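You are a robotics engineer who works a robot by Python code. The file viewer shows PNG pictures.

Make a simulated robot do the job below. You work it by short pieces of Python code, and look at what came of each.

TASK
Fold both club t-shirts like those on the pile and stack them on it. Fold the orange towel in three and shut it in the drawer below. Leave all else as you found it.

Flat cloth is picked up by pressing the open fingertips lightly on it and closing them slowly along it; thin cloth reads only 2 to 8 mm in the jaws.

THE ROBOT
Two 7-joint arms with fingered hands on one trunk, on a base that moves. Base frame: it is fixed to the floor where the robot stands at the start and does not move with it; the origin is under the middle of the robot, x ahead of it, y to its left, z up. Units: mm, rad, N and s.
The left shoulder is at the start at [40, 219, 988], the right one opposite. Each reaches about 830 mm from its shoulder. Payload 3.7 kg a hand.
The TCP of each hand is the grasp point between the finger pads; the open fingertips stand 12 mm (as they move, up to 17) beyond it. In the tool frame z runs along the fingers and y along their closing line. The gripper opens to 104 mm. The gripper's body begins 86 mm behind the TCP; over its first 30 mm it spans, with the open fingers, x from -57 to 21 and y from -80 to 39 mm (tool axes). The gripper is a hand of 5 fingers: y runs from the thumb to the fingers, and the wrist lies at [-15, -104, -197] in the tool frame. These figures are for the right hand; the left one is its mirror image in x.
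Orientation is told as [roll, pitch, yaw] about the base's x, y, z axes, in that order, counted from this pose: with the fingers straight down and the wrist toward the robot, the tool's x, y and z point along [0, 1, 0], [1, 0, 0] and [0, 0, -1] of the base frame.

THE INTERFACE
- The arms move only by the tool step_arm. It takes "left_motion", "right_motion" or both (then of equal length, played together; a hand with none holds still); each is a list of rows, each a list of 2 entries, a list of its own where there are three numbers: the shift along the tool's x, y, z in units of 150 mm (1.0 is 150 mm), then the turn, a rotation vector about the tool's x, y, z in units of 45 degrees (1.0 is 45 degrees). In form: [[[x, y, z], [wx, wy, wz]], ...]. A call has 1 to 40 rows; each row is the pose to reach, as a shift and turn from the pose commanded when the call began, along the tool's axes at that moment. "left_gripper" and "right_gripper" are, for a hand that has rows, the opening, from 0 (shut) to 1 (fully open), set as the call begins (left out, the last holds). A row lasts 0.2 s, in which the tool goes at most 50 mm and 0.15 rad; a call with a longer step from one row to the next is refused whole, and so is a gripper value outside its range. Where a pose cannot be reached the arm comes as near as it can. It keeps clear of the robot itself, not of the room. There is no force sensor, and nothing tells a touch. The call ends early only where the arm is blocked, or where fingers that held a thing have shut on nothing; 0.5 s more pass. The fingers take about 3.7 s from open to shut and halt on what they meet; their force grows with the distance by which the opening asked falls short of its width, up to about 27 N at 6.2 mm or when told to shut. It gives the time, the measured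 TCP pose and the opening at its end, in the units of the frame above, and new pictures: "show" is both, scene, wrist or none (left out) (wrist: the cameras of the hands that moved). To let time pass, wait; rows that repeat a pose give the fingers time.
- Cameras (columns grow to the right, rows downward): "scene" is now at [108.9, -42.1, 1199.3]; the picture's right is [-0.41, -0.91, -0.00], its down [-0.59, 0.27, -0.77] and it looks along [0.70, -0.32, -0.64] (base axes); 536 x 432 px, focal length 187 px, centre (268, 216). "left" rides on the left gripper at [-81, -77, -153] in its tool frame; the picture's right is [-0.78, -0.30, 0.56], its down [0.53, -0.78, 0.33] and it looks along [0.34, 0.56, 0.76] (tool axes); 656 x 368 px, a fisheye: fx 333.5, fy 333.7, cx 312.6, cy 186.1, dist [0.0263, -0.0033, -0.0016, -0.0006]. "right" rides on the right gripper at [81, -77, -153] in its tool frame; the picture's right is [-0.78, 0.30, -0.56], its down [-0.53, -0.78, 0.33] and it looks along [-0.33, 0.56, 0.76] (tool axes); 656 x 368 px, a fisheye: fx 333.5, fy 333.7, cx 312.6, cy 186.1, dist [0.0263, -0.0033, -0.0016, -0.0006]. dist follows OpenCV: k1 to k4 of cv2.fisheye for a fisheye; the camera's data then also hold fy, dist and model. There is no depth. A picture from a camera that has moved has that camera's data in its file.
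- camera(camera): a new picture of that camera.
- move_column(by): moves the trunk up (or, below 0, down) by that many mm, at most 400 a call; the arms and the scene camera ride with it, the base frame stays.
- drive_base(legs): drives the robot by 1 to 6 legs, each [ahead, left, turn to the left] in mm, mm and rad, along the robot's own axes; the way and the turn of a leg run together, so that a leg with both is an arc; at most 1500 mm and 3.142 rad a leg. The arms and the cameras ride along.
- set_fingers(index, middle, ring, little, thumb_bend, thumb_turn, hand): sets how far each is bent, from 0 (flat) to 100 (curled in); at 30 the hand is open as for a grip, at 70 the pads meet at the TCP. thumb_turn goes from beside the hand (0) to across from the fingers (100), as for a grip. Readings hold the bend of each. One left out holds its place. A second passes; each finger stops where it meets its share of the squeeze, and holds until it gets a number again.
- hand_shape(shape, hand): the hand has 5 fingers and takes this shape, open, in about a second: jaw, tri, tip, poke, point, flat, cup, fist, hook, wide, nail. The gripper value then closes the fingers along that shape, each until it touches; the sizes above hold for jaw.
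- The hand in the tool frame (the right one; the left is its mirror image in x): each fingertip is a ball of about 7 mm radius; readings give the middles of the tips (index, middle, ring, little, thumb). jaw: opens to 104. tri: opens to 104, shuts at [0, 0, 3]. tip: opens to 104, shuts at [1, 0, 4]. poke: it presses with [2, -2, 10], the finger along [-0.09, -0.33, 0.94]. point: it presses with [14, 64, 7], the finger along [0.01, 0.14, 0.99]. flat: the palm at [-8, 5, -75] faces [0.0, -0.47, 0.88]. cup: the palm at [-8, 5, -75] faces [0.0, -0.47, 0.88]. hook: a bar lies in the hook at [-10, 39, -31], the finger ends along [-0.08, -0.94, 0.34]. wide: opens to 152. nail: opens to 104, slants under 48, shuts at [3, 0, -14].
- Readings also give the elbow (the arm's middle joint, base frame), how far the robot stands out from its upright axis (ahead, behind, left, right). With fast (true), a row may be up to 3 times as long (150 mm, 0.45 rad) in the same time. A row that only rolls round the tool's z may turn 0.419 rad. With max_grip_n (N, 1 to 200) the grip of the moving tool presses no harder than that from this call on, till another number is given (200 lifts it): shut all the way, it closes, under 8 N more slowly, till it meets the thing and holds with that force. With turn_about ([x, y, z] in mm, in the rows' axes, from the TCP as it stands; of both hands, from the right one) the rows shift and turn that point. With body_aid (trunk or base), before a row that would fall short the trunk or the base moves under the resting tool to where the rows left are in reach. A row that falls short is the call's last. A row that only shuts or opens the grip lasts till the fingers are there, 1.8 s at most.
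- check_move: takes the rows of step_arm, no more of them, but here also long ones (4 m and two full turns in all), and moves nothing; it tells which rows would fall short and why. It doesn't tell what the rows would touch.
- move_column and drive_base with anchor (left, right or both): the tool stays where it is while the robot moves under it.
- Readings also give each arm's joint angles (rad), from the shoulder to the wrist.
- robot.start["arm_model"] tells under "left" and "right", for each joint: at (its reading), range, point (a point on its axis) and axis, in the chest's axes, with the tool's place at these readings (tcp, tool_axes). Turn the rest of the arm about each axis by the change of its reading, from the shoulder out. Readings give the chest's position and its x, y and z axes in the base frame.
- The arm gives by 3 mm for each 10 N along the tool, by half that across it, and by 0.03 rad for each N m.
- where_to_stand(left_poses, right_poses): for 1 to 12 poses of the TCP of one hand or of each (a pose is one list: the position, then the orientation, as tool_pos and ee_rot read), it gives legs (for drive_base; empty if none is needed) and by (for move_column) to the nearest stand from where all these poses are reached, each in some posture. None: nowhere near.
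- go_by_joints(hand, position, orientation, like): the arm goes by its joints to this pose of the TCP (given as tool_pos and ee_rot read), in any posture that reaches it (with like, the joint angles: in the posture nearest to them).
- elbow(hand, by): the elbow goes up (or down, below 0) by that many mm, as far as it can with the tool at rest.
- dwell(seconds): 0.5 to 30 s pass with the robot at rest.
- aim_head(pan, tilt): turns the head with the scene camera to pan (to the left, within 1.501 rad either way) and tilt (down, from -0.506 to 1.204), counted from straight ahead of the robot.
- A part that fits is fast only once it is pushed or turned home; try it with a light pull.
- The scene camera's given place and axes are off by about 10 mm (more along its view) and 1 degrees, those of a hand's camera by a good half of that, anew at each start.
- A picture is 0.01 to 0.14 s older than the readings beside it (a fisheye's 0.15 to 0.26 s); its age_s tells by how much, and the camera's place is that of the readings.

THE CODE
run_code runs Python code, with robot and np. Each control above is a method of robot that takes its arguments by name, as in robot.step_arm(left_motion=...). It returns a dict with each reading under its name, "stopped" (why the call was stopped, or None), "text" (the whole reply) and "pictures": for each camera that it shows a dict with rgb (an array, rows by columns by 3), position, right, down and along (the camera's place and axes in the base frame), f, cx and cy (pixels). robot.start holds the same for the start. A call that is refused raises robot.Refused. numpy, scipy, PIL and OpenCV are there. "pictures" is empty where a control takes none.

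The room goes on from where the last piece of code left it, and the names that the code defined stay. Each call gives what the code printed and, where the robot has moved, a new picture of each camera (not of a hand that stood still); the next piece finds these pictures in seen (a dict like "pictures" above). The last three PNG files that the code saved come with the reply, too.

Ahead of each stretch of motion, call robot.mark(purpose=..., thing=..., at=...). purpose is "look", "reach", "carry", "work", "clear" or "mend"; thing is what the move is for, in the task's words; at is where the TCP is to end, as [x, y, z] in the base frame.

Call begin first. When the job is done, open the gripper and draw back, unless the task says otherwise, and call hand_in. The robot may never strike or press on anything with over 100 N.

Request:
begin()

```text
The code runs in /workdir/runs/start0.
clock: 0.0
left_tool_pos: [578.6, 43.9, 828.7]
left_ee_rot: [0.0, 0.002, -0.005]
left_gripper_width: 103.7
left_shape: jaw
left_bend: [30.0, 30.0, 30.0, 30.0, 30.0, 97.0]
left_fingertips: [[-5.7, 58.5, 4.0], [11.2, 59.3, 4.3], [28.0, 59.7, 0.0], [42.6, 57.0, -19.5], [0.0, -59.5, 2.1]]
left_joint angles: [1.23, 0.26, -0.951, 1.555, 0.62, -1.702, 0.908]
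left_elbow: [337.0, 284.9, 896.0]
right_tool_pos: [373.7, -434.6, 903.2]
right_ee_rot: [0.002, -0.001, -0.007]
right_gripper_width: 103.7
right_shape: jaw
right_bend: [30.0, 30.0, 30.0, 30.0, 30.0, 97.0]
right_fingertips: [[6.2, 58.2, 3.3], [-11.3, 59.1, 3.8], [-28.3, 59.2, -0.3], [-43.1, 56.4, -19.1], [-0.4, -59.1, 2.4]]
right_joint angles: [0.625, 2.004, -0.489, 2.089, 1.745, -0.934, 0.363]
right_elbow: [-19.0, -511.0, 1100.0]
trunk travel left (down, up): [-225.0, 246.0]
robot x, y, heading: [-0.5, -0.9, -0.002]
stands out: [650.0, 430.0, 360.0, 580.0]
chest position: [0.8, -1.8, 988.0]
chest axes: [[1.0, 0.0, -0.0008], [0.0, 1.0, 0.0017], [0.0008, -0.0017, 1.0]]
head pan, tilt: [-0.426, 0.698]
at 0 s; pictures: scene, right, left
```

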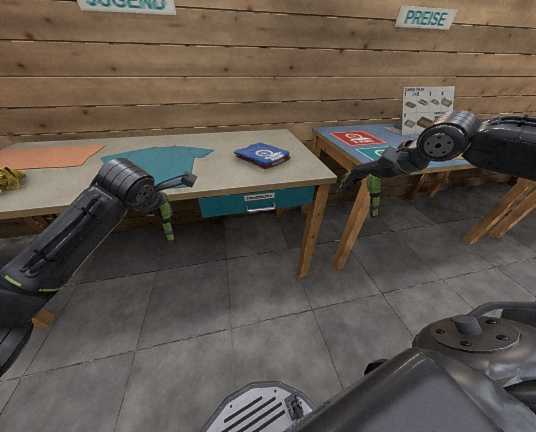

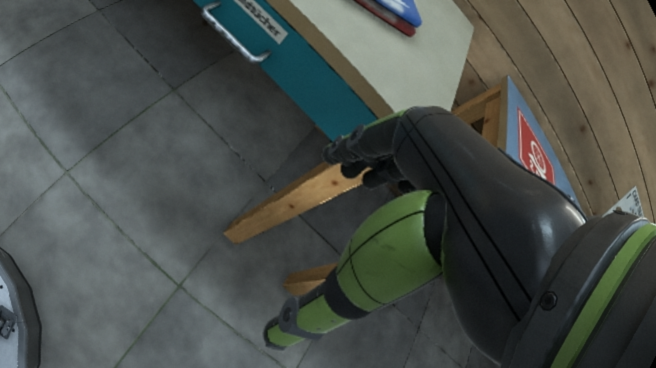

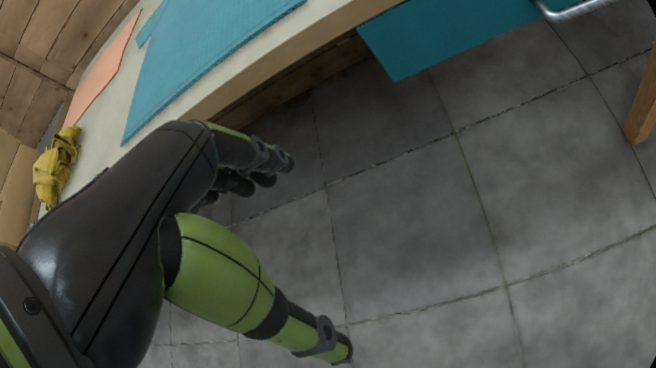

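```python
import numpy as np, cv2, json
from PIL import Image
s=robot.start
print(s.keys())
for k,v in s['pictures'].items():
    print(k,{a:(b if a!='rgb' else b.shape) for a,b in v.items()})
print(s['arm_model'])
im=s['pictures']['scene']['rgb']
Image.fromarray(im).resize((536*3,432*3),Image.LANCZOS).save('scene0.png')
```

```text
dict_keys(['stopped', 'text', 'clock', 'left_tool_pos', 'left_ee_rot', 'left_gripper_width', 'left_shape', 'left_bend', 'left_fingertips', 'left_joint angles', 'left_elbow', 'right_tool_pos', 'right_ee_rot', 'right_gripper_width', 'right_shape', 'right_bend', 'right_fingertips', 'right_joint angles', 'right_elbow', 'trunk travel left (down, up)', 'robot x, y, heading', 'stands out', 'chest position', 'chest axes', 'head pan, tilt', 'pictures', 'arm_model'])
scene {'position': array([ 108.9,  -42.1, 1199.3]), 'right': array([-0.4138, -0.9104, -0.0013]), 'down': array([-0.5856,  0.2672, -0.7653]), 'along': array([ 0.697 , -0.3159, -0.6437]), 'f': 187.2, 'cx': 268.0, 'cy': 216.0, 'age_s': 0.035, 'rgb': (432, 536, 3)}
right {'position': array([ 296.3, -353.1, 1056.7]), 'right': array([ 0.2867, -0.7798,  0.5564]), 'down': array([-0.7809, -0.5267, -0.3359]), 'along': array([ 0.555 , -0.3382, -0.76  ]), 'f': 333.5, 'cx': 312.6, 'cy': 186.1, 'fy': 333.7, 'dist': array([ 0.0263, -0.0033, -0.0016, -0.0006]), 'model': 'fisheye', 'age_s': 0.226, 'rgb': (368, 656, 3)}
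left {'position': array([502.2, -38.1, 982.1]), 'right': array([-0.3022, -0.7733, -0.5574]), 'down': array([-0.773 ,  0.5409, -0.3313]), 'along': array([ 0.5577,  0.3307, -0.7612]), 'f': 333.5, 'cx': 312.6, 'cy': 186.1, 'fy': 333.7, 'dist': array([ 0.0263, -0.0033, -0.0016, -0.0006]), 'model': 'fisheye', 'age_s': 0.228, 'rgb': (368, 656, 3)}
{'left': {'at': [1.23011, 0.2597, -0.9519, 1.55439, 0.62012, -1.70117, 0.90775], 'range': [[-1.15192, 2.96706], [-0.40143, 2.56563], [-2.56563, 2.56563], [0.03491, 2.51327], [-2.86234, 2.86234], [-2.00713, 2.00713], [-3.00197, 3.00197]], 'point': [[39.2, 152.3, 0.4], [39.2, 220.9, 0.2], [126.0, 245.2, -30.5], [336.1, 286.4, -92.5], [392.2, 218.5, -54.8], [472.9, 62.8, 39.4], [506.0, 62.5, -4.5]], 'axis': [[0.0, -1.0, 0.0017], [0.3334, 0.0016, 0.9428], [-0.9112, -0.2563, 0.3226], [-0.1311, -0.5621, -0.8166], [-0.4055, 0.7821, -0.4732], [-0.6323, -0.6138, -0.4726], [-0.6018, 0.005, 0.7987]], 'slides': [False, False, False, False, False, False, False], 'tcp': [577.3, 46.8, -157.8], 'tool_axes': [[0.0047, 1.0, -0.0026], [1.0, -0.0047, -0.0001], [-0.0001, -0.0026, -1.0]]}, 'right': {'at': [0.62465, 2.00451, -0.48782, 2.08864, 1.74568, -0.93393, 0.36233], 'range': [[-1.15192, 2.96706], [-0.40143, 2.56563], [-2.56563, 2.56563], [0.03491, 2.51327], [-2.86234, 2.86234], [-2.00713, 2.00713], [-3.00197, 3.00197]], 'point': [[39.2, -148.9, 0.9], [39.2, -217.4, 1.0], [15.8, -303.7, 33.6], [-19.5, -509.0, 113.0], [75.8, -500.7, 118.9], [267.0, -445.3, 115.0], [300.3, -445.6, 71.2]], 'axis': [[0.0, -1.0, 0.0017], [-0.8107, -0.001, -0.5855], [-0.246, -0.9068, 0.3423], [-0.0893, 0.3728, 0.9236], [0.9604, 0.278, -0.0194], [0.2755, -0.9367, 0.2163], [0.6048, -0.006, -0.7963]], 'slides': [False, False, False, False, False, False, False], 'tcp': [372.3,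 -431.5, -81.9], 'tool_axes': [[0.0072, 1.0, -0.002], [1.0, -0.0072, 0.0038], [0.0038, -0.002, -1.0]]}}
at 0 s; pictures: scene0.png
```

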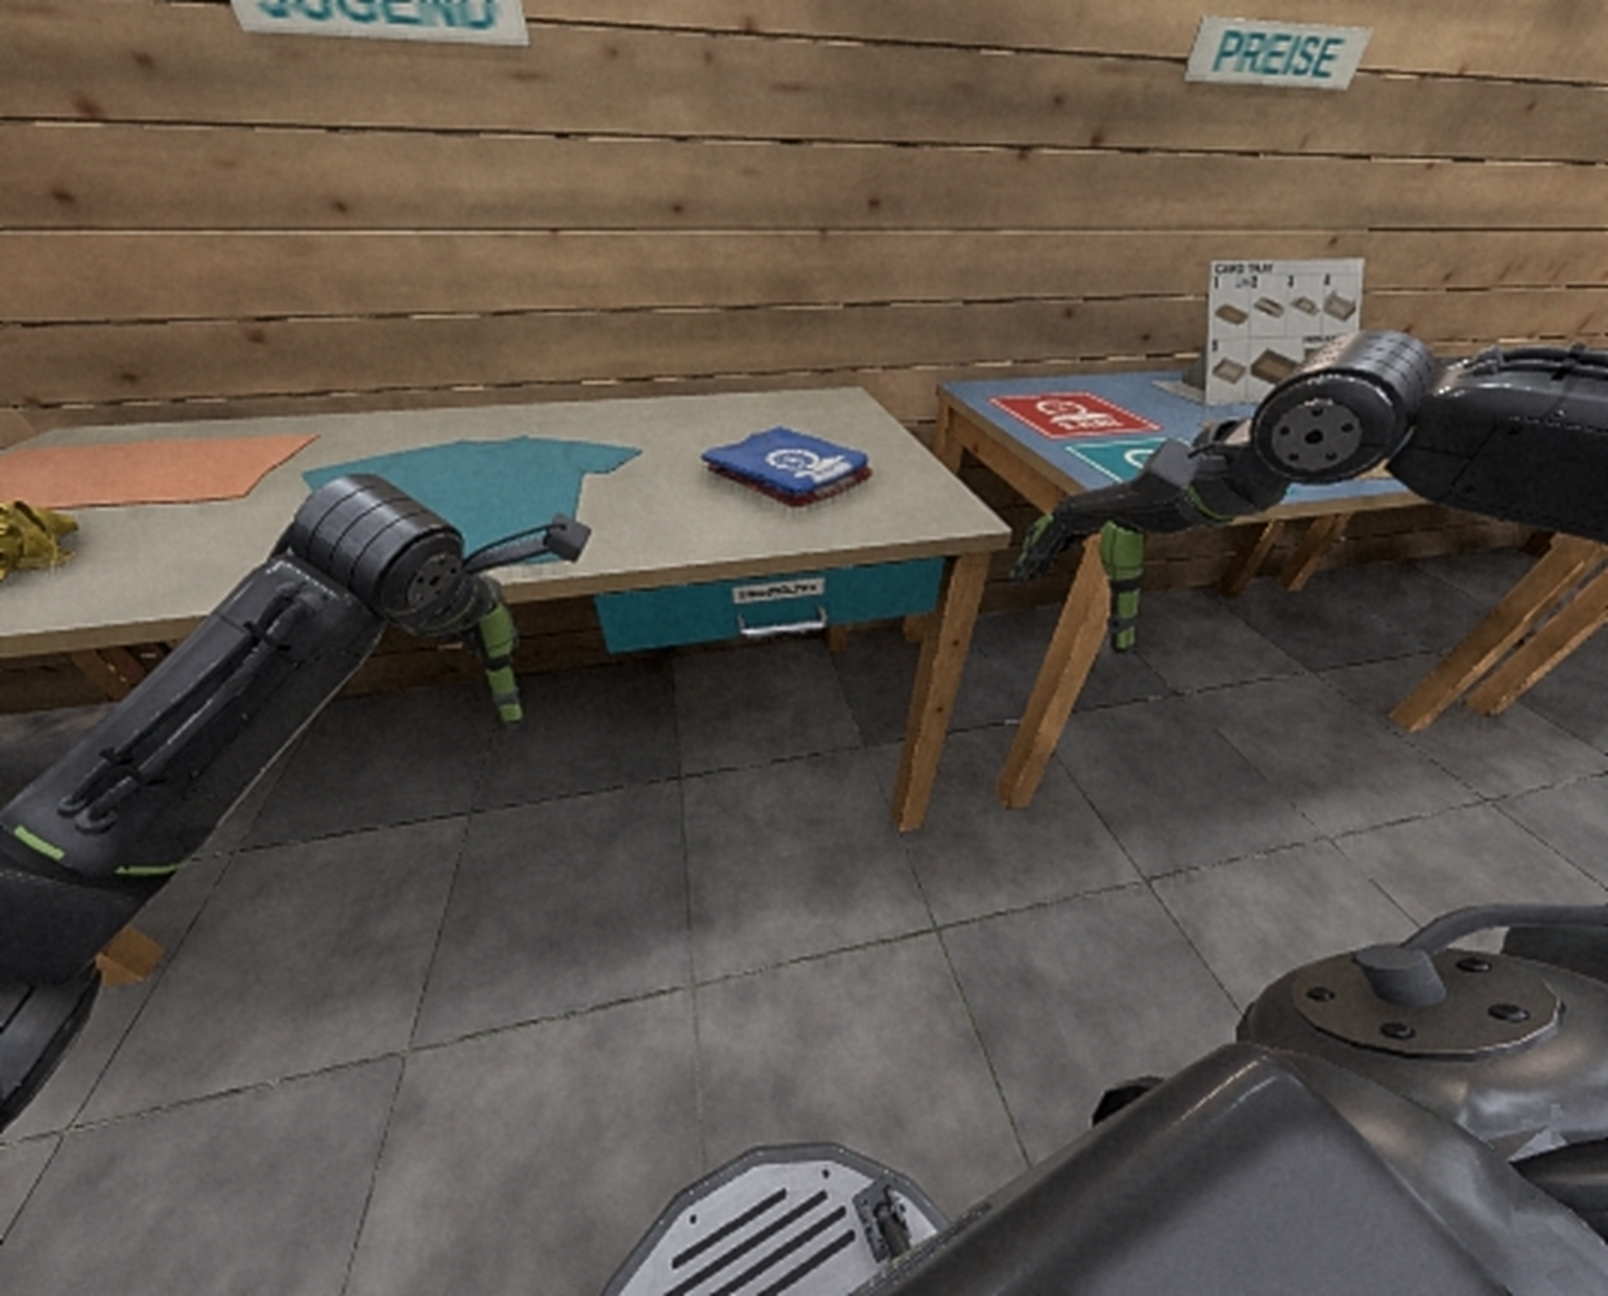

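```python
robot.mark(purpose="look", thing="t-shirts and towel on the table", at=[578.6,43.9,828.7])
r=robot.aim_head(pan=0.45, tilt=0.55)
print(r['text'])
P1=r['pictures']['scene']
Image.fromarray(P1['rgb']).resize((536*3,432*3),Image.LANCZOS).save('scene1.png')
```

```text
clock: 1.6
left_tool_pos: [578.8, 44.4, 828.8]
left_ee_rot: [0.002, 0.002, -0.005]
left_gripper_width: 103.7
left_shape: jaw
left_bend: [30.0, 30.0, 30.0, 30.0, 30.0, 97.0]
left_fingertips: [[-5.7, 58.5, 4.0], [11.2, 59.3, 4.3], [28.0, 59.7, 0.0], [42.6, 57.0, -19.5], [0.0, -59.5, 2.1]]
left_joint angles: [1.23, 0.26, -0.951, 1.553, 0.621, -1.702, 0.906]
left_elbow: [337.0, 284.9, 896.0]
right_tool_pos: [373.8, -434.3, 902.9]
right_ee_rot: [0.002, -0.001, -0.007]
right_gripper_width: 103.7
right_shape: jaw
right_bend: [30.0, 30.0, 30.0, 30.0, 30.0, 97.0]
right_fingertips: [[6.2, 58.2, 3.3], [-11.3, 59.1, 3.8], [-28.3, 59.2, -0.3], [-43.1, 56.4, -19.1], [-0.4, -59.1, 2.4]]
right_joint angles: [0.623, 2.004, -0.487, 2.089, 1.745, -0.934, 0.363]
right_elbow: [-18.0, -511.0, 1100.1]
trunk travel left (down, up): [-225.0, 246.0]
robot x, y, heading: [-0.5, -0.9, -0.002]
stands out: [660.0, 430.0, 360.0, 580.0]
chest position: [0.7, -1.8, 988.0]
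chest axes: [[1.0, 0.0, -0.0008], [0.0, 1.0, 0.0017], [0.0008, -0.0017, 1.0]]
head pan, tilt: [0.45, 0.55]
at 2 s; pictures: scene, scene1.png
```

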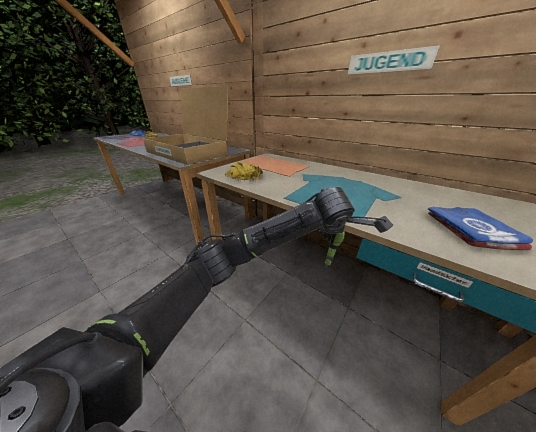

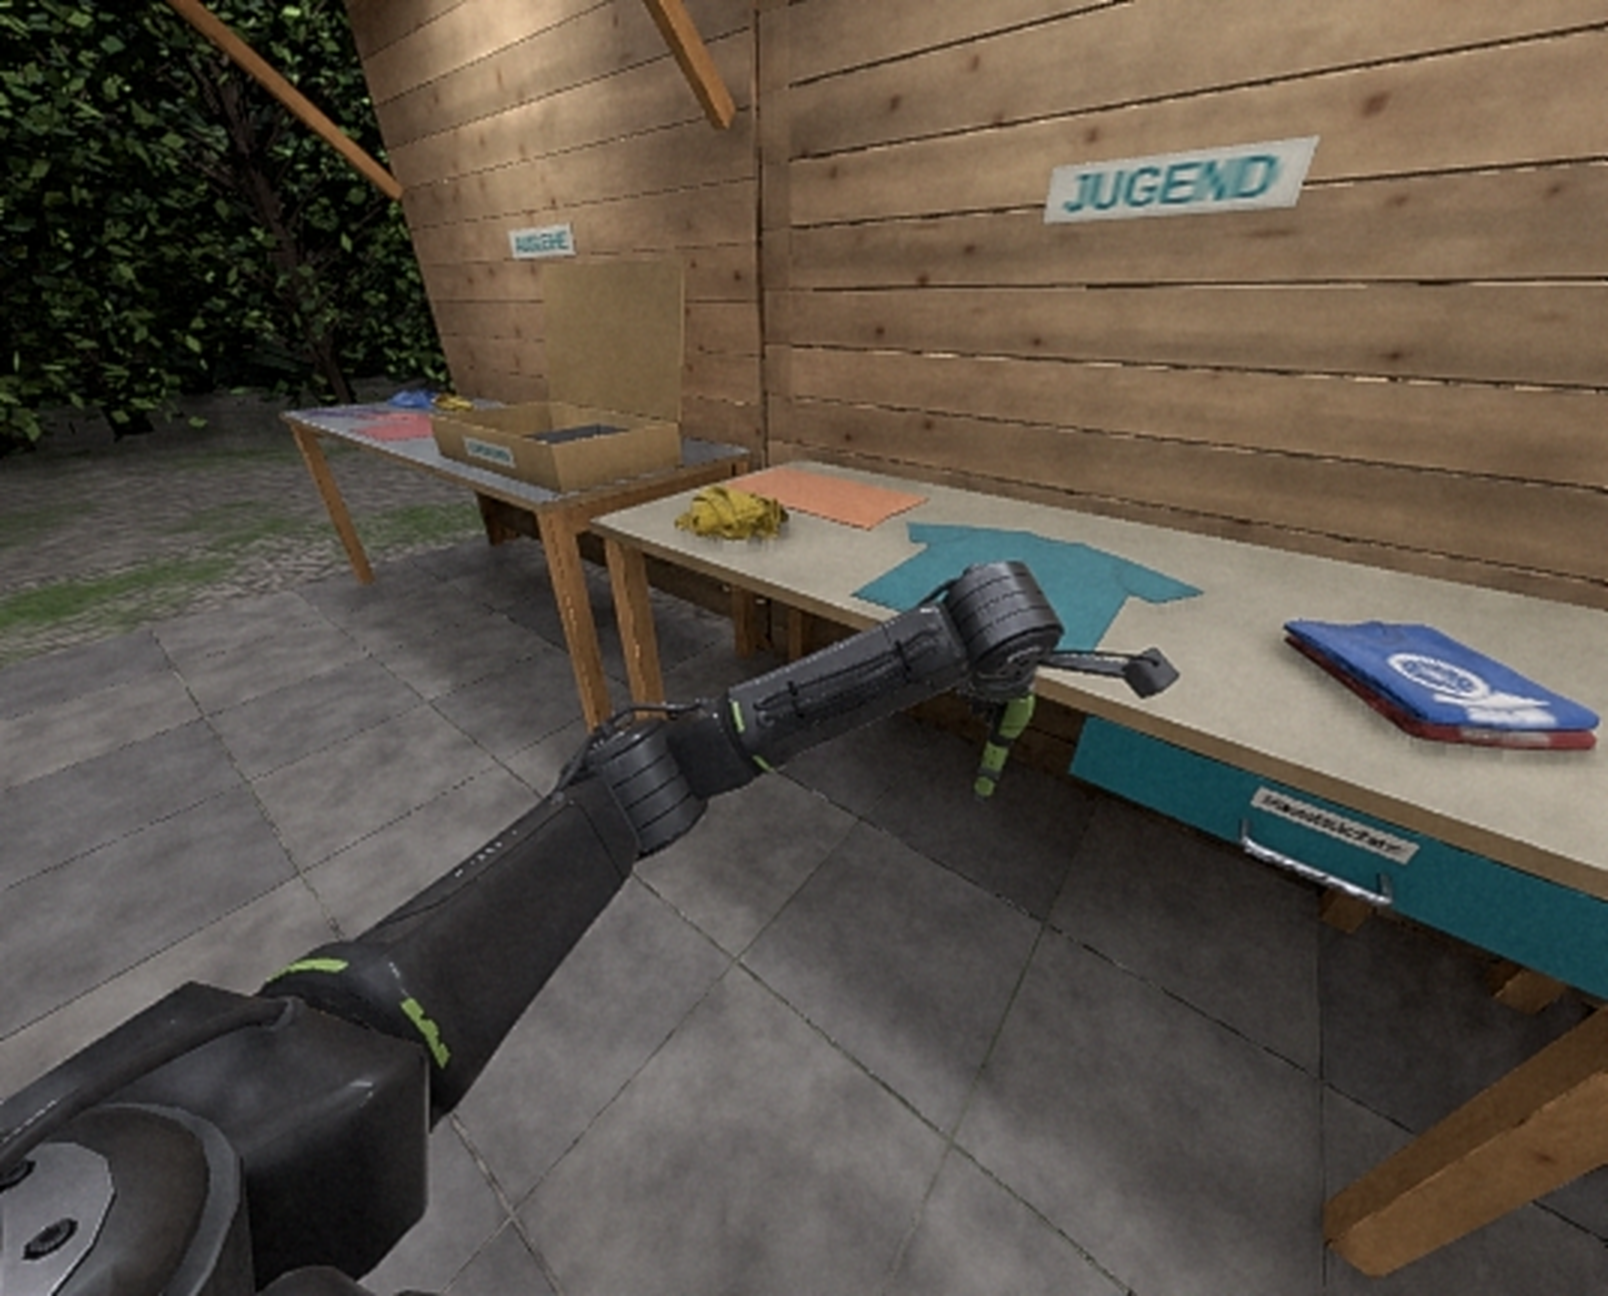

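```python
from scipy.spatial.transform import Rotation as Rot
def ray(p,u,v):
    x=(u-p['cx'])/p['f']; y=(v-p['cy'])/p.get('fy',p['f'])
    if p.get('model')=='fisheye':
        td=np.hypot(x,y); k=p['dist']; t=td
        for i in range(20):
            t=td/(1+k[0]*t**2+k[1]*t**4+k[2]*t**6+k[3]*t**8)
        s=np.sin(t)/td if td>1e-9 else 1
        d=np.array([x*s,y*s,np.cos(t)])
    else: d=np.array([x,y,1.])
    d=d[0]*np.array(p['right'])+d[1]*np.array(p['down'])+d[2]*np.array(p['along'])
    return np.array(p['position'],float), d/np.linalg.norm(d)
def proj(p,X):
    X=np.asarray(X,float)-p['position']
    x=X@p['right']; y=X@p['down']; z=X@p['along']
    if p.get('model')=='fisheye':
        r=np.hypot(x,y); t=np.arctan2(r,z); k=p['dist']
        td=t*(1+k[0]*t**2+k[1]*t**4+k[2]*t**6+k[3]*t**8)
        s=td/np.maximum(r,1e-9)
        return np.stack([p['cx']+p['f']*x*s,p['cy']+p['fy']*y*s],-1)
    z=np.where(z>1,z,1e-3)
    return np.stack([p['cx']+p['f']*x/z,p['cy']+p['f']*y/z],-1)
def onz(p,u,v,z):
    o,d=ray(p,u,v); return o+d*(z-o[2])/d[2]
def tri(obs):
    A=np.zeros((3,3));b=np.zeros(3);L=[]
    for p,u,v in obs:
        o,d=ray(p,u,v); M=np.eye(3)-np.outer(d,d); A+=M; b+=M@o; L.append((o,M))
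    X=np.linalg.solve(A,b)
    return X.round(1),[round(float(np.linalg.norm(M@(X-o))),1) for o,M in L]
def top(p,z,xr,yr,s=1.0,grid=100,fn=None):
    # image: up = +x, left = +y
    xs=np.arange(xr[1],xr[0],-1/s); ys=np.arange(yr[1],yr[0],-1/s)
    X,Y=np.meshgrid(xs,ys,indexing='ij')
    uv=proj(p,np.stack([X,Y,np.full_like(X,z)],-1)).astype(np.float32)
    im=cv2.remap(np.ascontiguousarray(p['rgb']),uv[...,0],uv[...,1],cv2.INTER_CUBIC)
    if grid:
        ov=im.copy()
        for x in range(int(np.ceil(xr[0]/grid))*grid,int(xr[1])+1,grid):
            r=int((xr[1]-x)*s); cv2.line(ov,(0,r),(im.shape[1],r),(255,255,255),1)
        for y in range(int(np.ceil(yr[0]/grid))*grid,int(yr[1])+1,grid):
            c=int((yr[1]-y)*s); cv2.line(ov,(c,0),(c,im.shape[0]),(255,255,255),1)
        im=cv2.addWeighted(im,0.75,ov,0.25,0)
        for x in range(int(np.ceil(xr[0]/grid))*grid,int(xr[1])+1,grid):
            r=int((xr[1]-x)*s); cv2.putText(im,str(x),(2,r-2),0,0.45,(255,255,0),1)
        for y in range(int(np.ceil(yr[0]/grid))*grid,int(yr[1])+1,grid):
            c=int((yr[1]-y)*s); cv2.putText(im,str(y),(c+2,12),0,0.45,(255,255,0),1)
    if fn: Image.fromarray(im).save(fn)
    return im
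def crop(p,box,k,fn):
    im=Image.fromarray(p['rgb']).crop(box); im=im.resize((im.width*k,im.height*k),Image.LANCZOS); im.save(fn)
S0=s['pictures']['scene'];L0=s['pictures']['left'];R0=s['pictures']['right']
print('drawer LL',tri([(S0,610/3-.33,653/3-.33),(L0,395,81),(P1,1071/3-.33,772/3-.33)]))
print('table right front corner', tri([(S0,1010/3,533/3),(R0,402,118)]))
print('teal hem left', tri([(P1,853/3,595/3),(L0,122,145)]))
print('leg',onz(S0,905/3,831/3,0), onz(R0,232,243,0), onz(P1,1375/3,1277/3,0))
print('table far right', tri([(S0,862/3,388/3),(R0,474,27)]))
```

```text
drawer LL (array([800.8, -45.9, 658.5]), [6.5, 12.4, 7.7])
table right front corner (array([ 523.8, -479.9,  900. ]), [3.9, 3.9])
teal hem left (array([935.1, 344.9, 794.3]), [6.4, 6.4])
leg [ 688.55312124 -569.12663074    0.        ] [ 679.35699675 -614.56245729    0.        ] [ 674.05408051 -610.77642165    0.        ]
table far right (array([1508.2, -856.4,  774. ]), [14.5, 14.5])
at 2 s; pictures: none, as the robot has not moved
```

```python
crop(L0,(0,0,656,368),2,'l0.png'); crop(R0,(0,0,656,368),2,'r0.png')
a=top(S0,790,(400,1700),(-900,1200),0.6); b=top(P1,790,(400,1700),(-900,1200),0.6)
Image.fromarray(np.vstack([a,b])).save('top0.png')
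```

```text
at 2 s; pictures: l0.png, r0.png, top0.png
```

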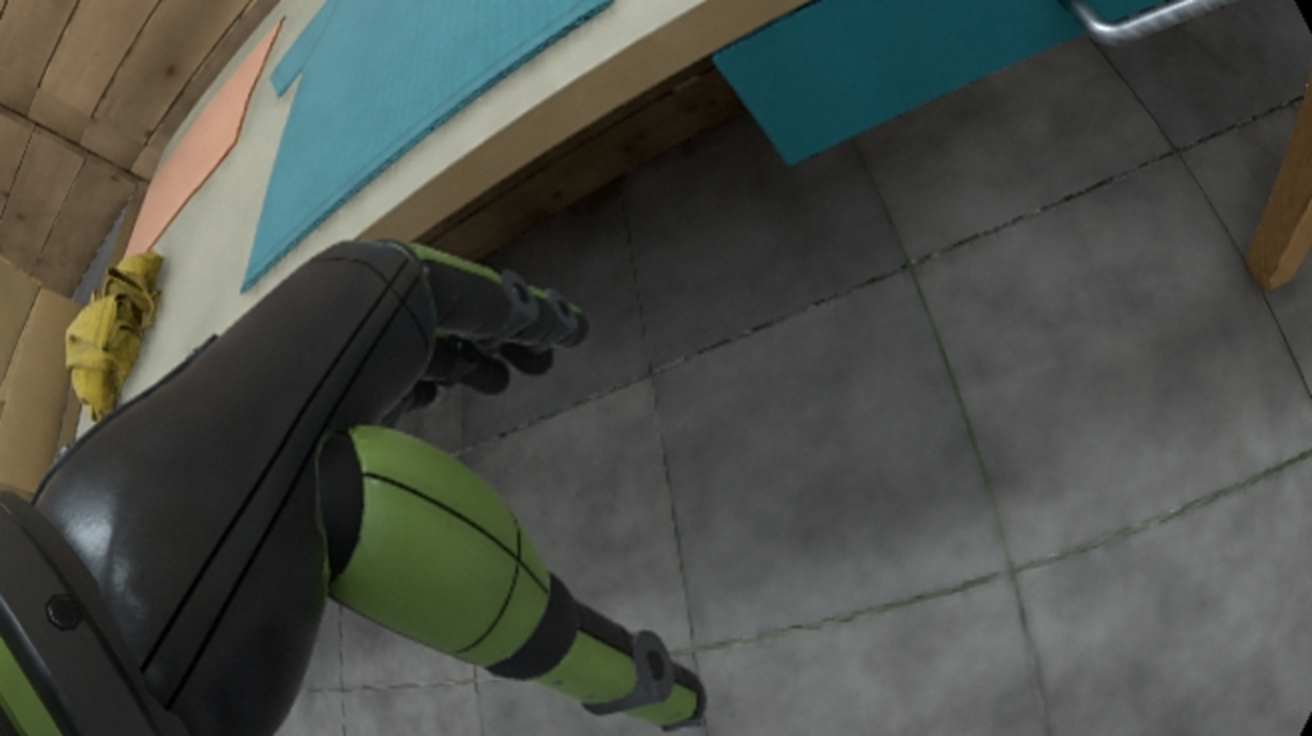

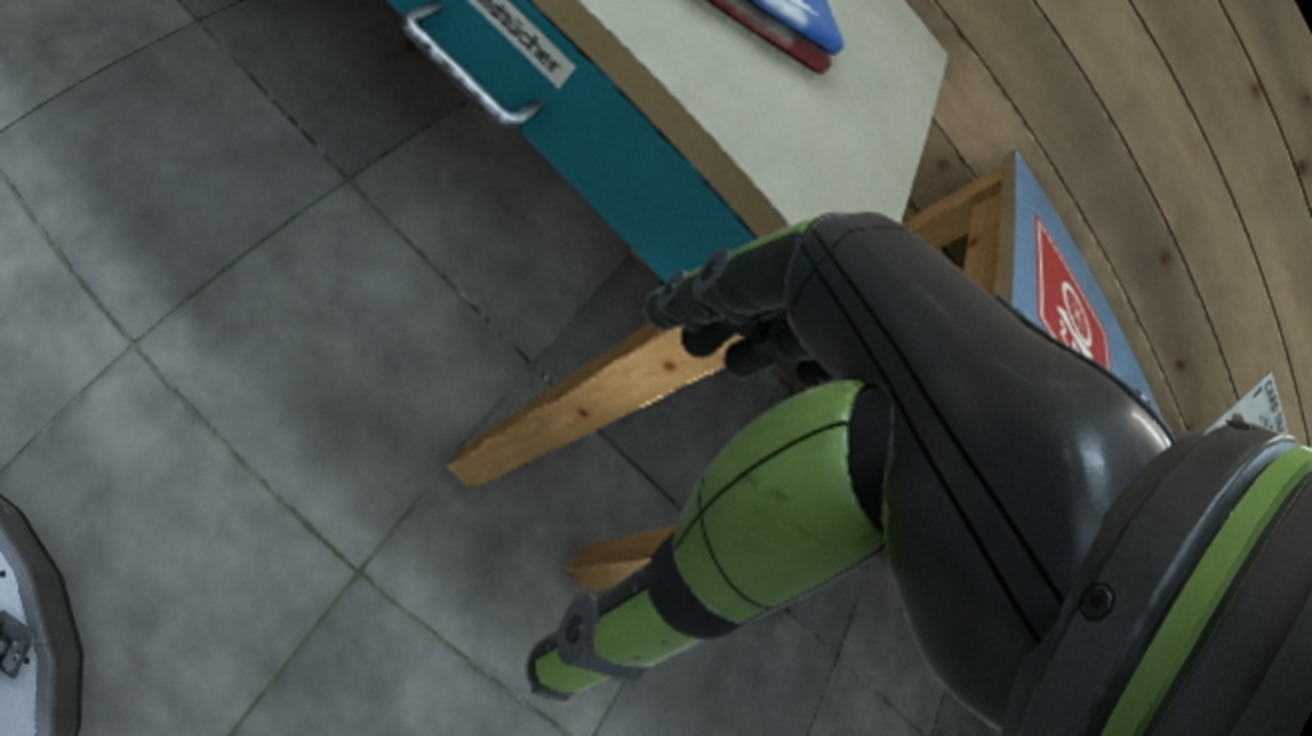

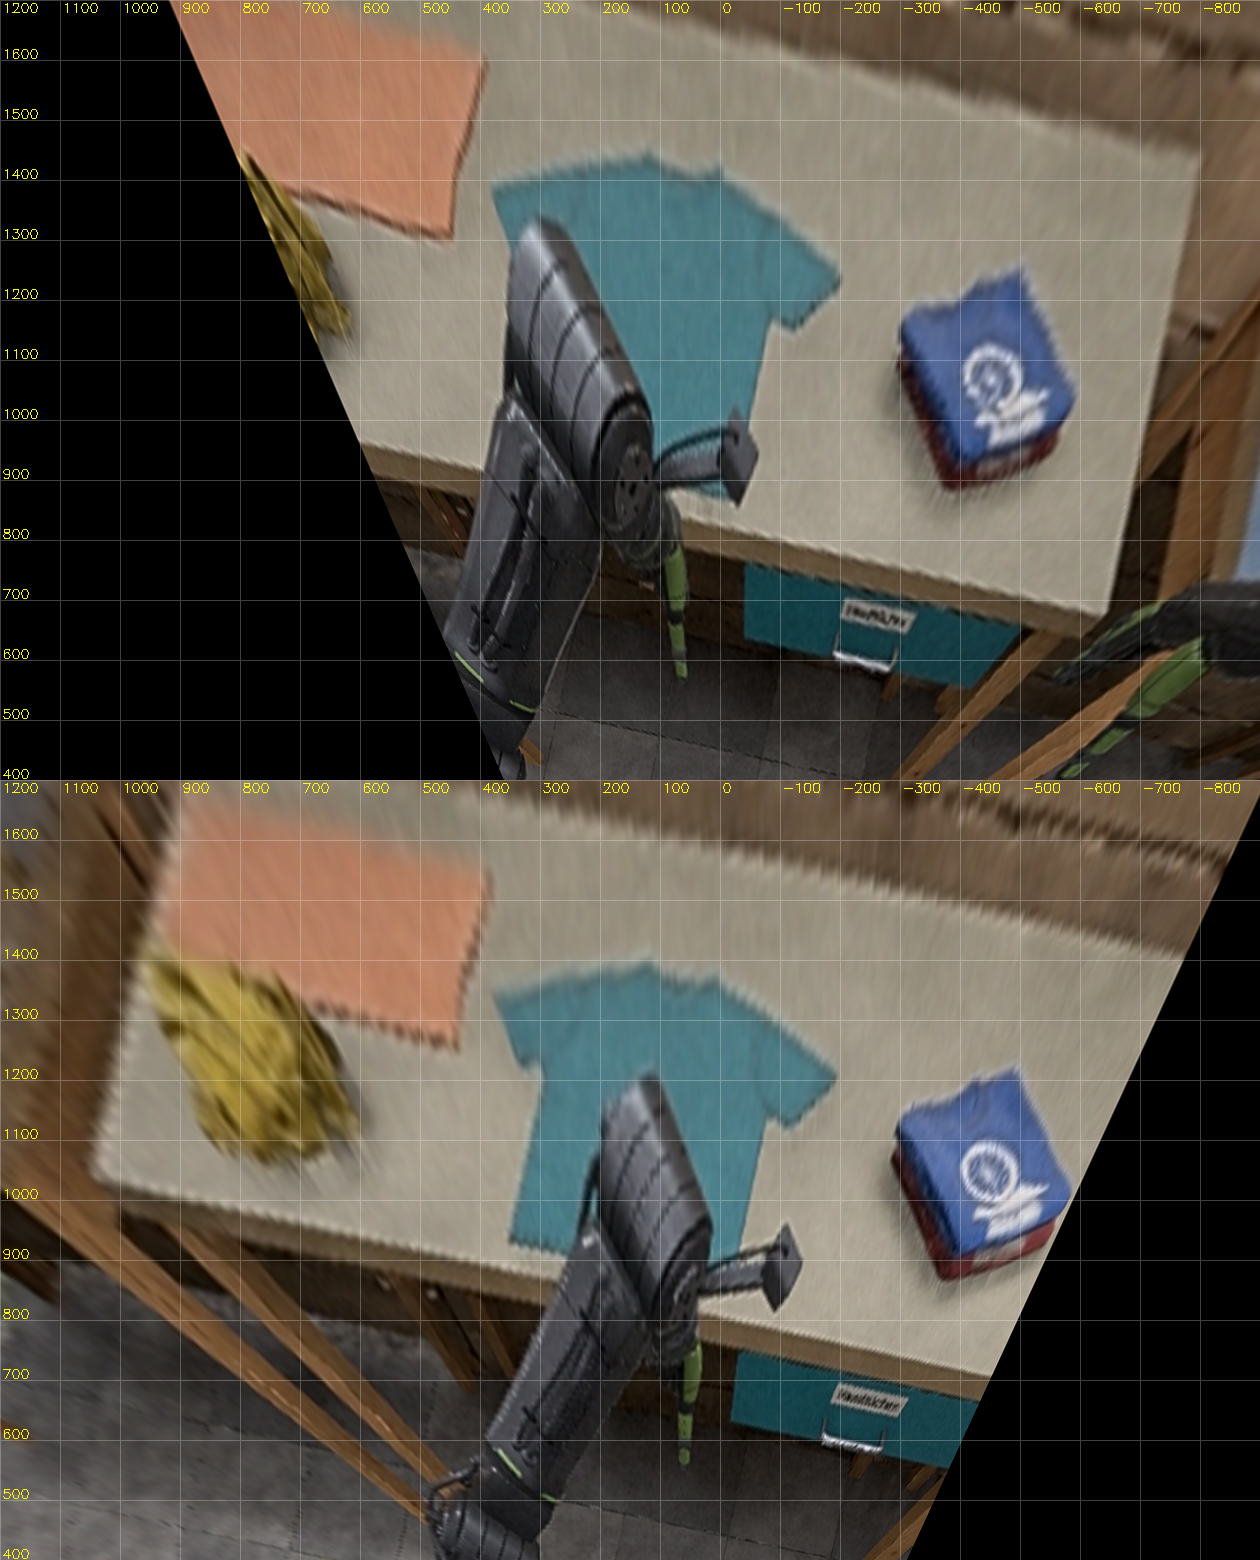

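```python
from scipy.optimize import least_squares
# table front top edge in several cameras
edge=[(L0,352,0),(L0,300,28),(L0,250,59),(L0,200,99),(L0,180,118),(R0,290,0),(R0,340,52),(R0,392,110),(S0,1005/3-.33,533/3-.33),(S0,600/3-.33,577/3-.33),(S0,3,637/3-.33),(P1,592/3,520/3),(P1,1605/3,872/3),(P1,1100/3,696/3)]
for z in (770,780,790,800,810):
    pts=np.array([onz(p,u,v,z) for p,u,v in edge]); c=np.polyfit(pts[:,1],pts[:,0],1)
    print(z,c,np.arctan(c[0]),(pts[:,0]-np.polyval(c,pts[:,1])).round(0))
print('handle L',tri([(S0,742/3,631/3),(R0,205,13),(L0,550,17),(P1,1247/3,848/3)]))
print('handle R',tri([(S0,826/3,623/3),(R0,253,59),(P1,1388/3,902/3)]))
print('base dev',tri([(S0,295,407),(R0,6,322)]))
AM=s['arm_model']
def fk(side,q,full=False):
    m=AM[side]; R=np.eye(3); t=np.zeros(3); pts=[];axs=[]
    for i in range(7):
        a=np.array(m['axis'][i]);a=a/np.linalg.norm(a); p=np.array(m['point'][i])
        pts.append(R@p+t); axs.append(R@a)
        Ri=Rot.from_rotvec(a*(q[i]-m['at'][i])).as_matrix()
        t=t+R@(p-Ri@p); R=R@Ri
    P=R@np.array(m['tcp'])+t; A=R@np.array(m['tool_axes']).T
    return (P,A,np.array(pts),np.array(axs)) if full else (P,A)
R0T=np.array([[0,1,0],[1,0,0],[0,0,-1.]]).T
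def rpy2R(r): return Rot.from_euler('xyz',r).as_matrix()@R0T
def R2rpy(R): return Rot.from_matrix(R@R0T.T).as_euler('xyz')
def ik(side,P,A,q0=None,iters=80):
    m=AM[side]; lo,hi=np.array(m['range']).T; lo=lo+.03;hi=hi-.03
    q=np.array(m['at'] if q0 is None else q0,float)
    for k in range(iters):
        p,a,pts,axs=fk(side,q,True)
        e=np.r_[(P-p)/300,Rot.from_matrix(A@a.T).as_rotvec()]
        if np.linalg.norm(e)<2e-3: break
        J=np.vstack([np.cross(axs,p-pts).T/300,axs.T])
        for _ in range(3):
            dq=J.T@np.linalg.solve(J@J.T+0.004*np.eye(6),e)
            bad=((q>=hi)&(dq>0))|((q<=lo)&(dq<0))
            if not bad.any():break
            J=J.copy();J[:,bad]=0
        n=np.abs(dq).max(); dq=dq*min(1,.3/max(n,1e-9))
        q=np.clip(q+dq,lo,hi)
    p,a=fk(side,q)
    return q,np.linalg.norm(P-p),np.linalg.norm(Rot.from_matrix(A@a.T).as_rotvec())
qn={'left':[0.7,0.9,-0.7,1.7,1.0,-1.0,0.5],'right':[0.7,0.9,-0.7,1.7,1.0,-1.0,0.5]}
for sd in qn: print(sd,fk(sd,qn[sd])[0],R2rpy(fk(sd,qn[sd])[1]))
for dz in (-200,-320,-440):
  for yaw in (-0.8,0,0.8,1.57):
    print('dz',dz,'yaw',yaw)
    for y in (200,0,-200,-400):
        ok=[x for x in range(150,850,50) if (lambda r:r[1]<3 and r[2]<.02)(ik('right',np.array([x,y,dz]),rpy2R([0,0,yaw]),qn['right']))]
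        print('   y',y,(ok[0],ok[-1],len(ok)) if ok else None,end='')
    print()
```

```text
770 [2.23481074e-01 8.52316151e+02] 0.21986823743914669 [  3.  10.  16.   9.   2.   9.   2.  -2.  -5.  -4.   7. -15. -17. -15.]
780 [2.23412655e-01 8.35644734e+02] 0.21980307174299213 [  3.  10.  15.   9.   2.   8.   2.  -2.  -5.  -4.   6. -15. -16. -15.]
790 [2.23337101e-01 8.18972768e+02] 0.21973110827597403 [  4.  10.  15.   9.   3.   8.   2.  -2.  -5.  -5.   6. -14. -16. -15.]
800 [2.23253678e-01 8.02300181e+02] 0.2196516471453624 [  4.  10.  15.  10.   3.   8.   2.  -2.  -6.  -5.   5. -14. -16. -14.]
810 [2.23161566e-01 7.85626891e+02] 0.21956390729831265 [  5.  10.  15.  10.   4.   7.   2.  -2.  -6.  -5.   4. -14. -16. -14.]
handle L (array([ 712.8, -228.6,  700.5]), [9.2, 7.4, 10.3, 11.7])
handle R (array([ 696.7, -342.7,  692.7]), [1.5, 4.2, 4.1])
base dev (array([ 140.5, -157.9,  231.9]), [5.3, 5.3])
left [ 550.98796271  252.52414235 -289.13027104] [-0.25017193 -0.06168367 -0.12517949]
right [ 550.97050249 -249.98082594 -288.31711405] [ 0.24698916 -0.06120071  0.12546698]
dz -200 yaw -0.8
   y 200 None   y 0 (300, 650, 8)   y -200 (350, 700, 8)   y -400 (350, 700, 8)
dz -200 yaw 0
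   y 200 (350, 550, 5)   y 0 (300, 700, 9)   y -200 (400, 750, 8)   y -400 (300, 700, 9)
dz -200 yaw 0.8
   y 200 (200, 600, 9)   y 0 (300, 700, 9)   y -200 (350, 700, 8)   y -400 (150, 650, 11)
dz -200 yaw 1.57
   y 200 (150, 550, 9)   y 0 (250, 600, 8)   y -200 (250, 600, 8)   y -400 (150, 550, 9)
dz -320 yaw -0.8
   y 200 None   y 0 (150, 650, 9)   y -200 (350, 700, 8)   y -400 (300, 700, 9)
dz -320 yaw 0
   y 200 (300, 500, 5)   y 0 (150, 700, 12)   y -200 (350, 700, 8)   y -400 (150, 700, 12)
dz -320 yaw 0.8
   y 200 (150, 550, 9)   y 0 (250, 650, 9)   y -200 (300, 700, 9)   y -400 (150, 600, 10)
dz -320 yaw 1.57
   y 200 (150, 500, 8)   y 0 (200, 600, 9)   y -200 (200, 600, 9)   y -400 (150, 550, 9)
dz -440 yaw -0.8
   y 200 None   y 0 (150, 600, 10)   y -200 (150, 650, 11)   y -400 (150, 650, 11)
dz -440 yaw 0
   y 200 (150, 450, 7)   y 0 (150, 650, 11)   y -200 (150, 700, 12)   y -400 (150, 650, 11)
dz -440 yaw 0.8
   y 200 (150, 500, 8)   y 0 (150, 650, 11)   y -200 (150, 650, 11)   y -400 (150, 550, 9)
dz -440 yaw 1.57
   y 200 (150, 450, 7)   y 0 (150, 550, 9)   y -200 (150, 550, 9)   y -400 (150, 500, 8)
at 2 s; pictures: none, as the robot has not moved
```

```python
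PICS={'S0':S0,'P1':P1,'L0':L0,'R0':R0}
robot.mark(purpose="reach", thing="teal club t-shirt", at=[578.6,43.9,1008.7])
r=robot.move_column(by=180)
print({k:r[k] for k in ['left_tool_pos','right_tool_pos','chest position','chest axes','stands out','trunk travel left (down, up)','stopped']})
robot.mark(purpose="look", thing="table edge and own base", at=[578.6,43.9,1008.7])
r=robot.aim_head(pan=0.0, tilt=1.1)
PICS['S2']=r['pictures']['scene']
for c in ('left','right'):
    PICS[c[0].upper()+'2']=robot.camera(camera=c)['pictures'][c]
print({k:v for k,v in PICS['S2'].items() if k!='rgb'})
crop(PICS['S2'],(0,0,536,432),3,'s2.png')
```

```text
{'left_tool_pos': [578.7, 43.3, 1007.3], 'right_tool_pos': [374.0, -434.4, 1082.6], 'chest position': [1.8, -2.1, 1167.5], 'chest axes': [[1.0, 0.0, -0.0015], [0.0, 1.0, 0.0018], [0.0015, -0.0018, 1.0]], 'stands out': [660.0, 340.0, 360.0, 580.0], 'trunk travel left (down, up)': [-405.0, 66.0], 'stopped': None}
{'position': array([  92.1,   -2.2, 1345. ]), 'right': array([ 0.0019, -1.    , -0.0017]), 'down': array([-0.8912, -0.0009, -0.4537]), 'along': array([ 0.4537,  0.0024, -0.8912]), 'f': 187.2, 'cx': 268.0, 'cy': 216.0, 'age_s': 0.045}
at 6 s; pictures: scene, right, left, s2.png
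```

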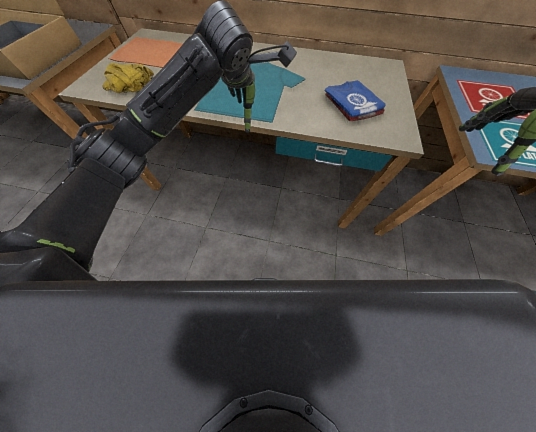

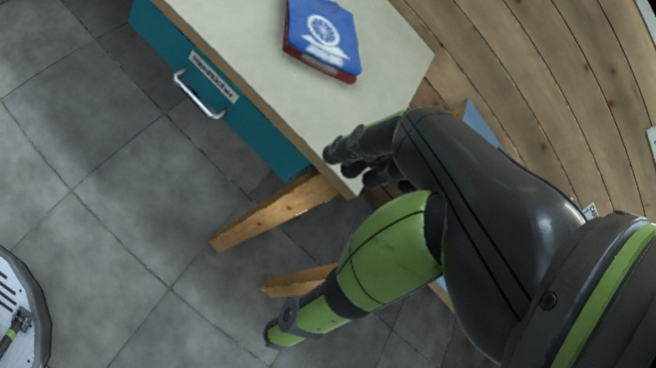

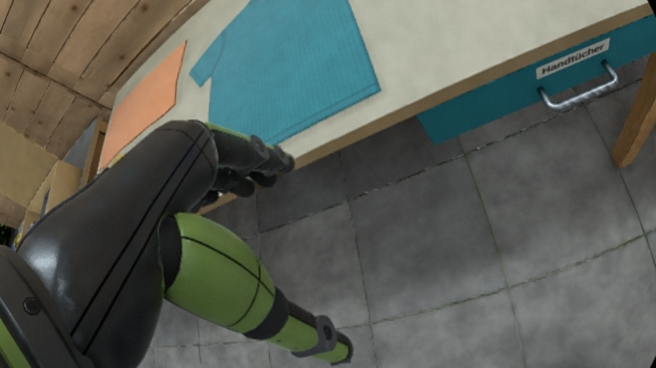

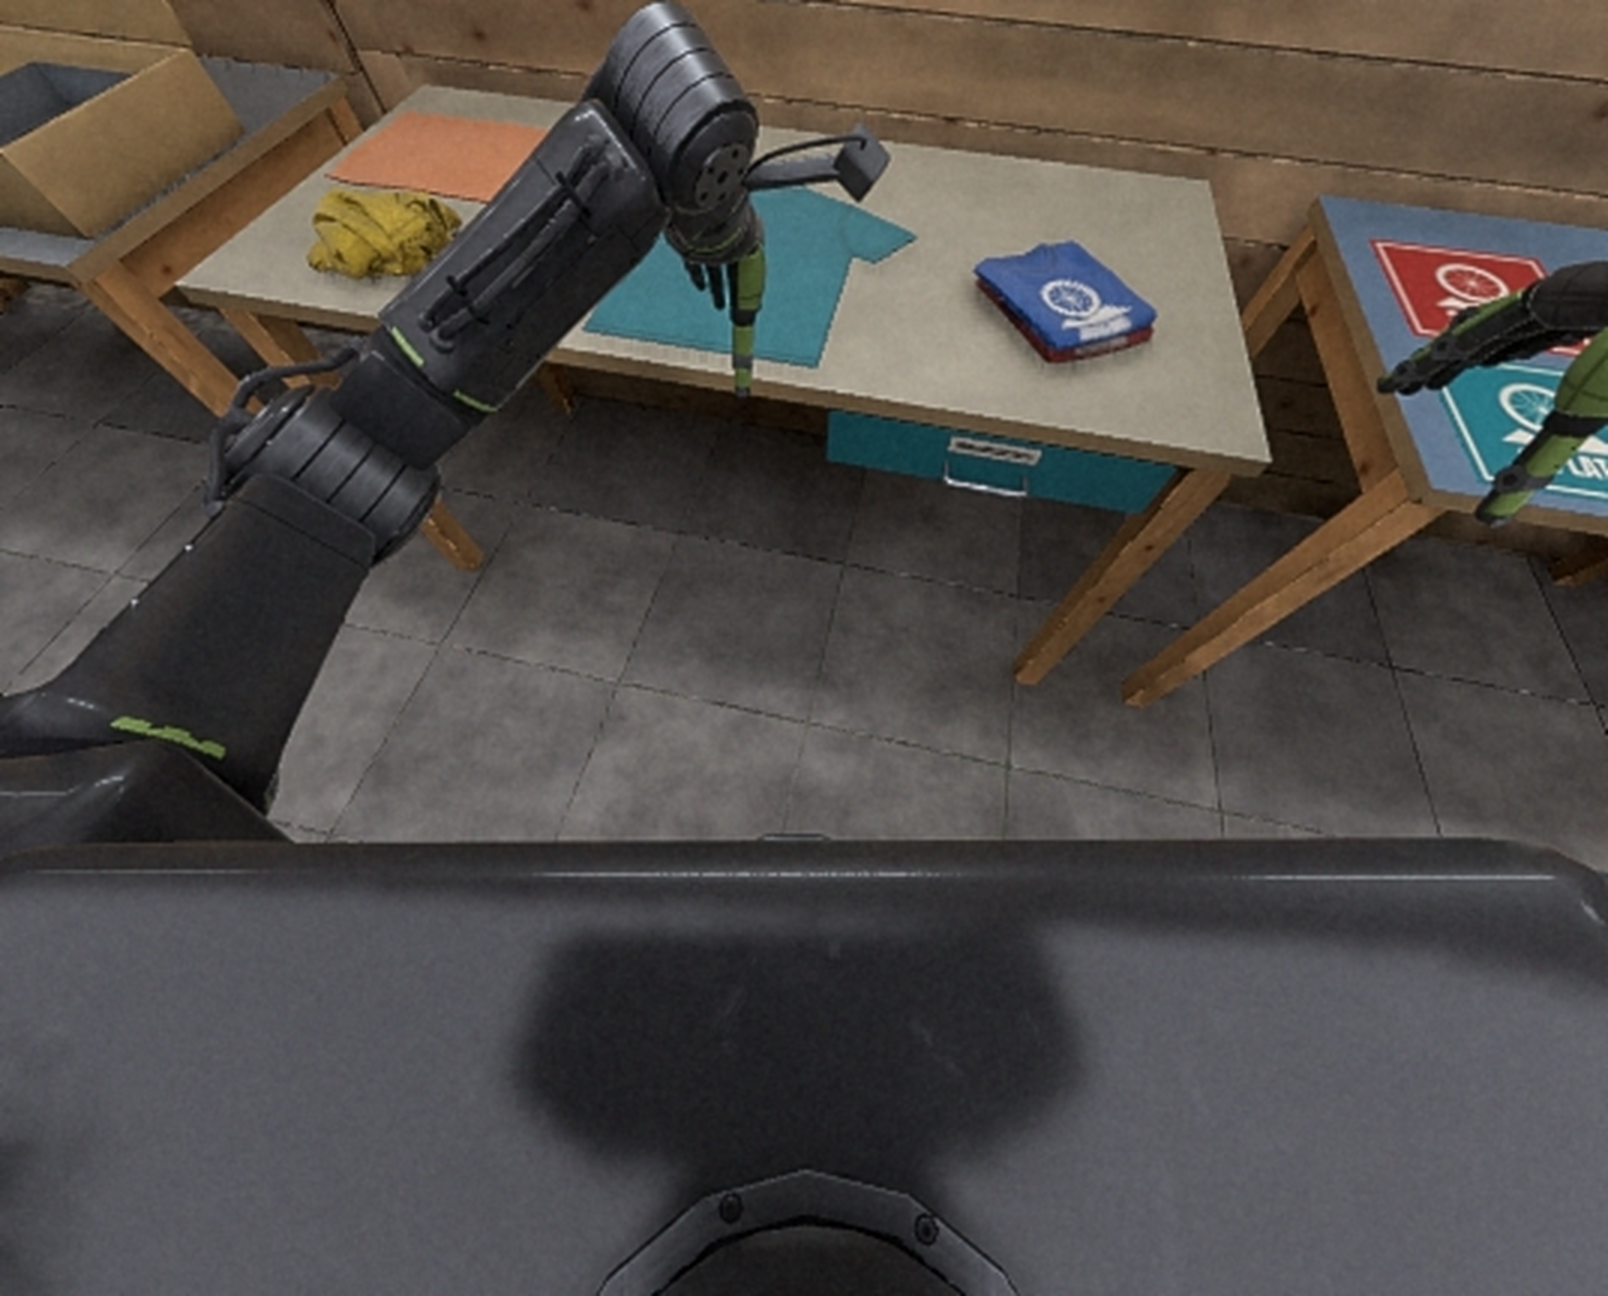

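```python
crop(PICS['L2'],(0,0,656,368),2,'l2.png'); crop(PICS['R2'],(0,0,656,368),2,'r2.png')
crop(PICS['R2'],(260,0,400,100),8,'r2z.png')
```

```text
at 6 s; pictures: l2.png, r2.png, r2z.png
```

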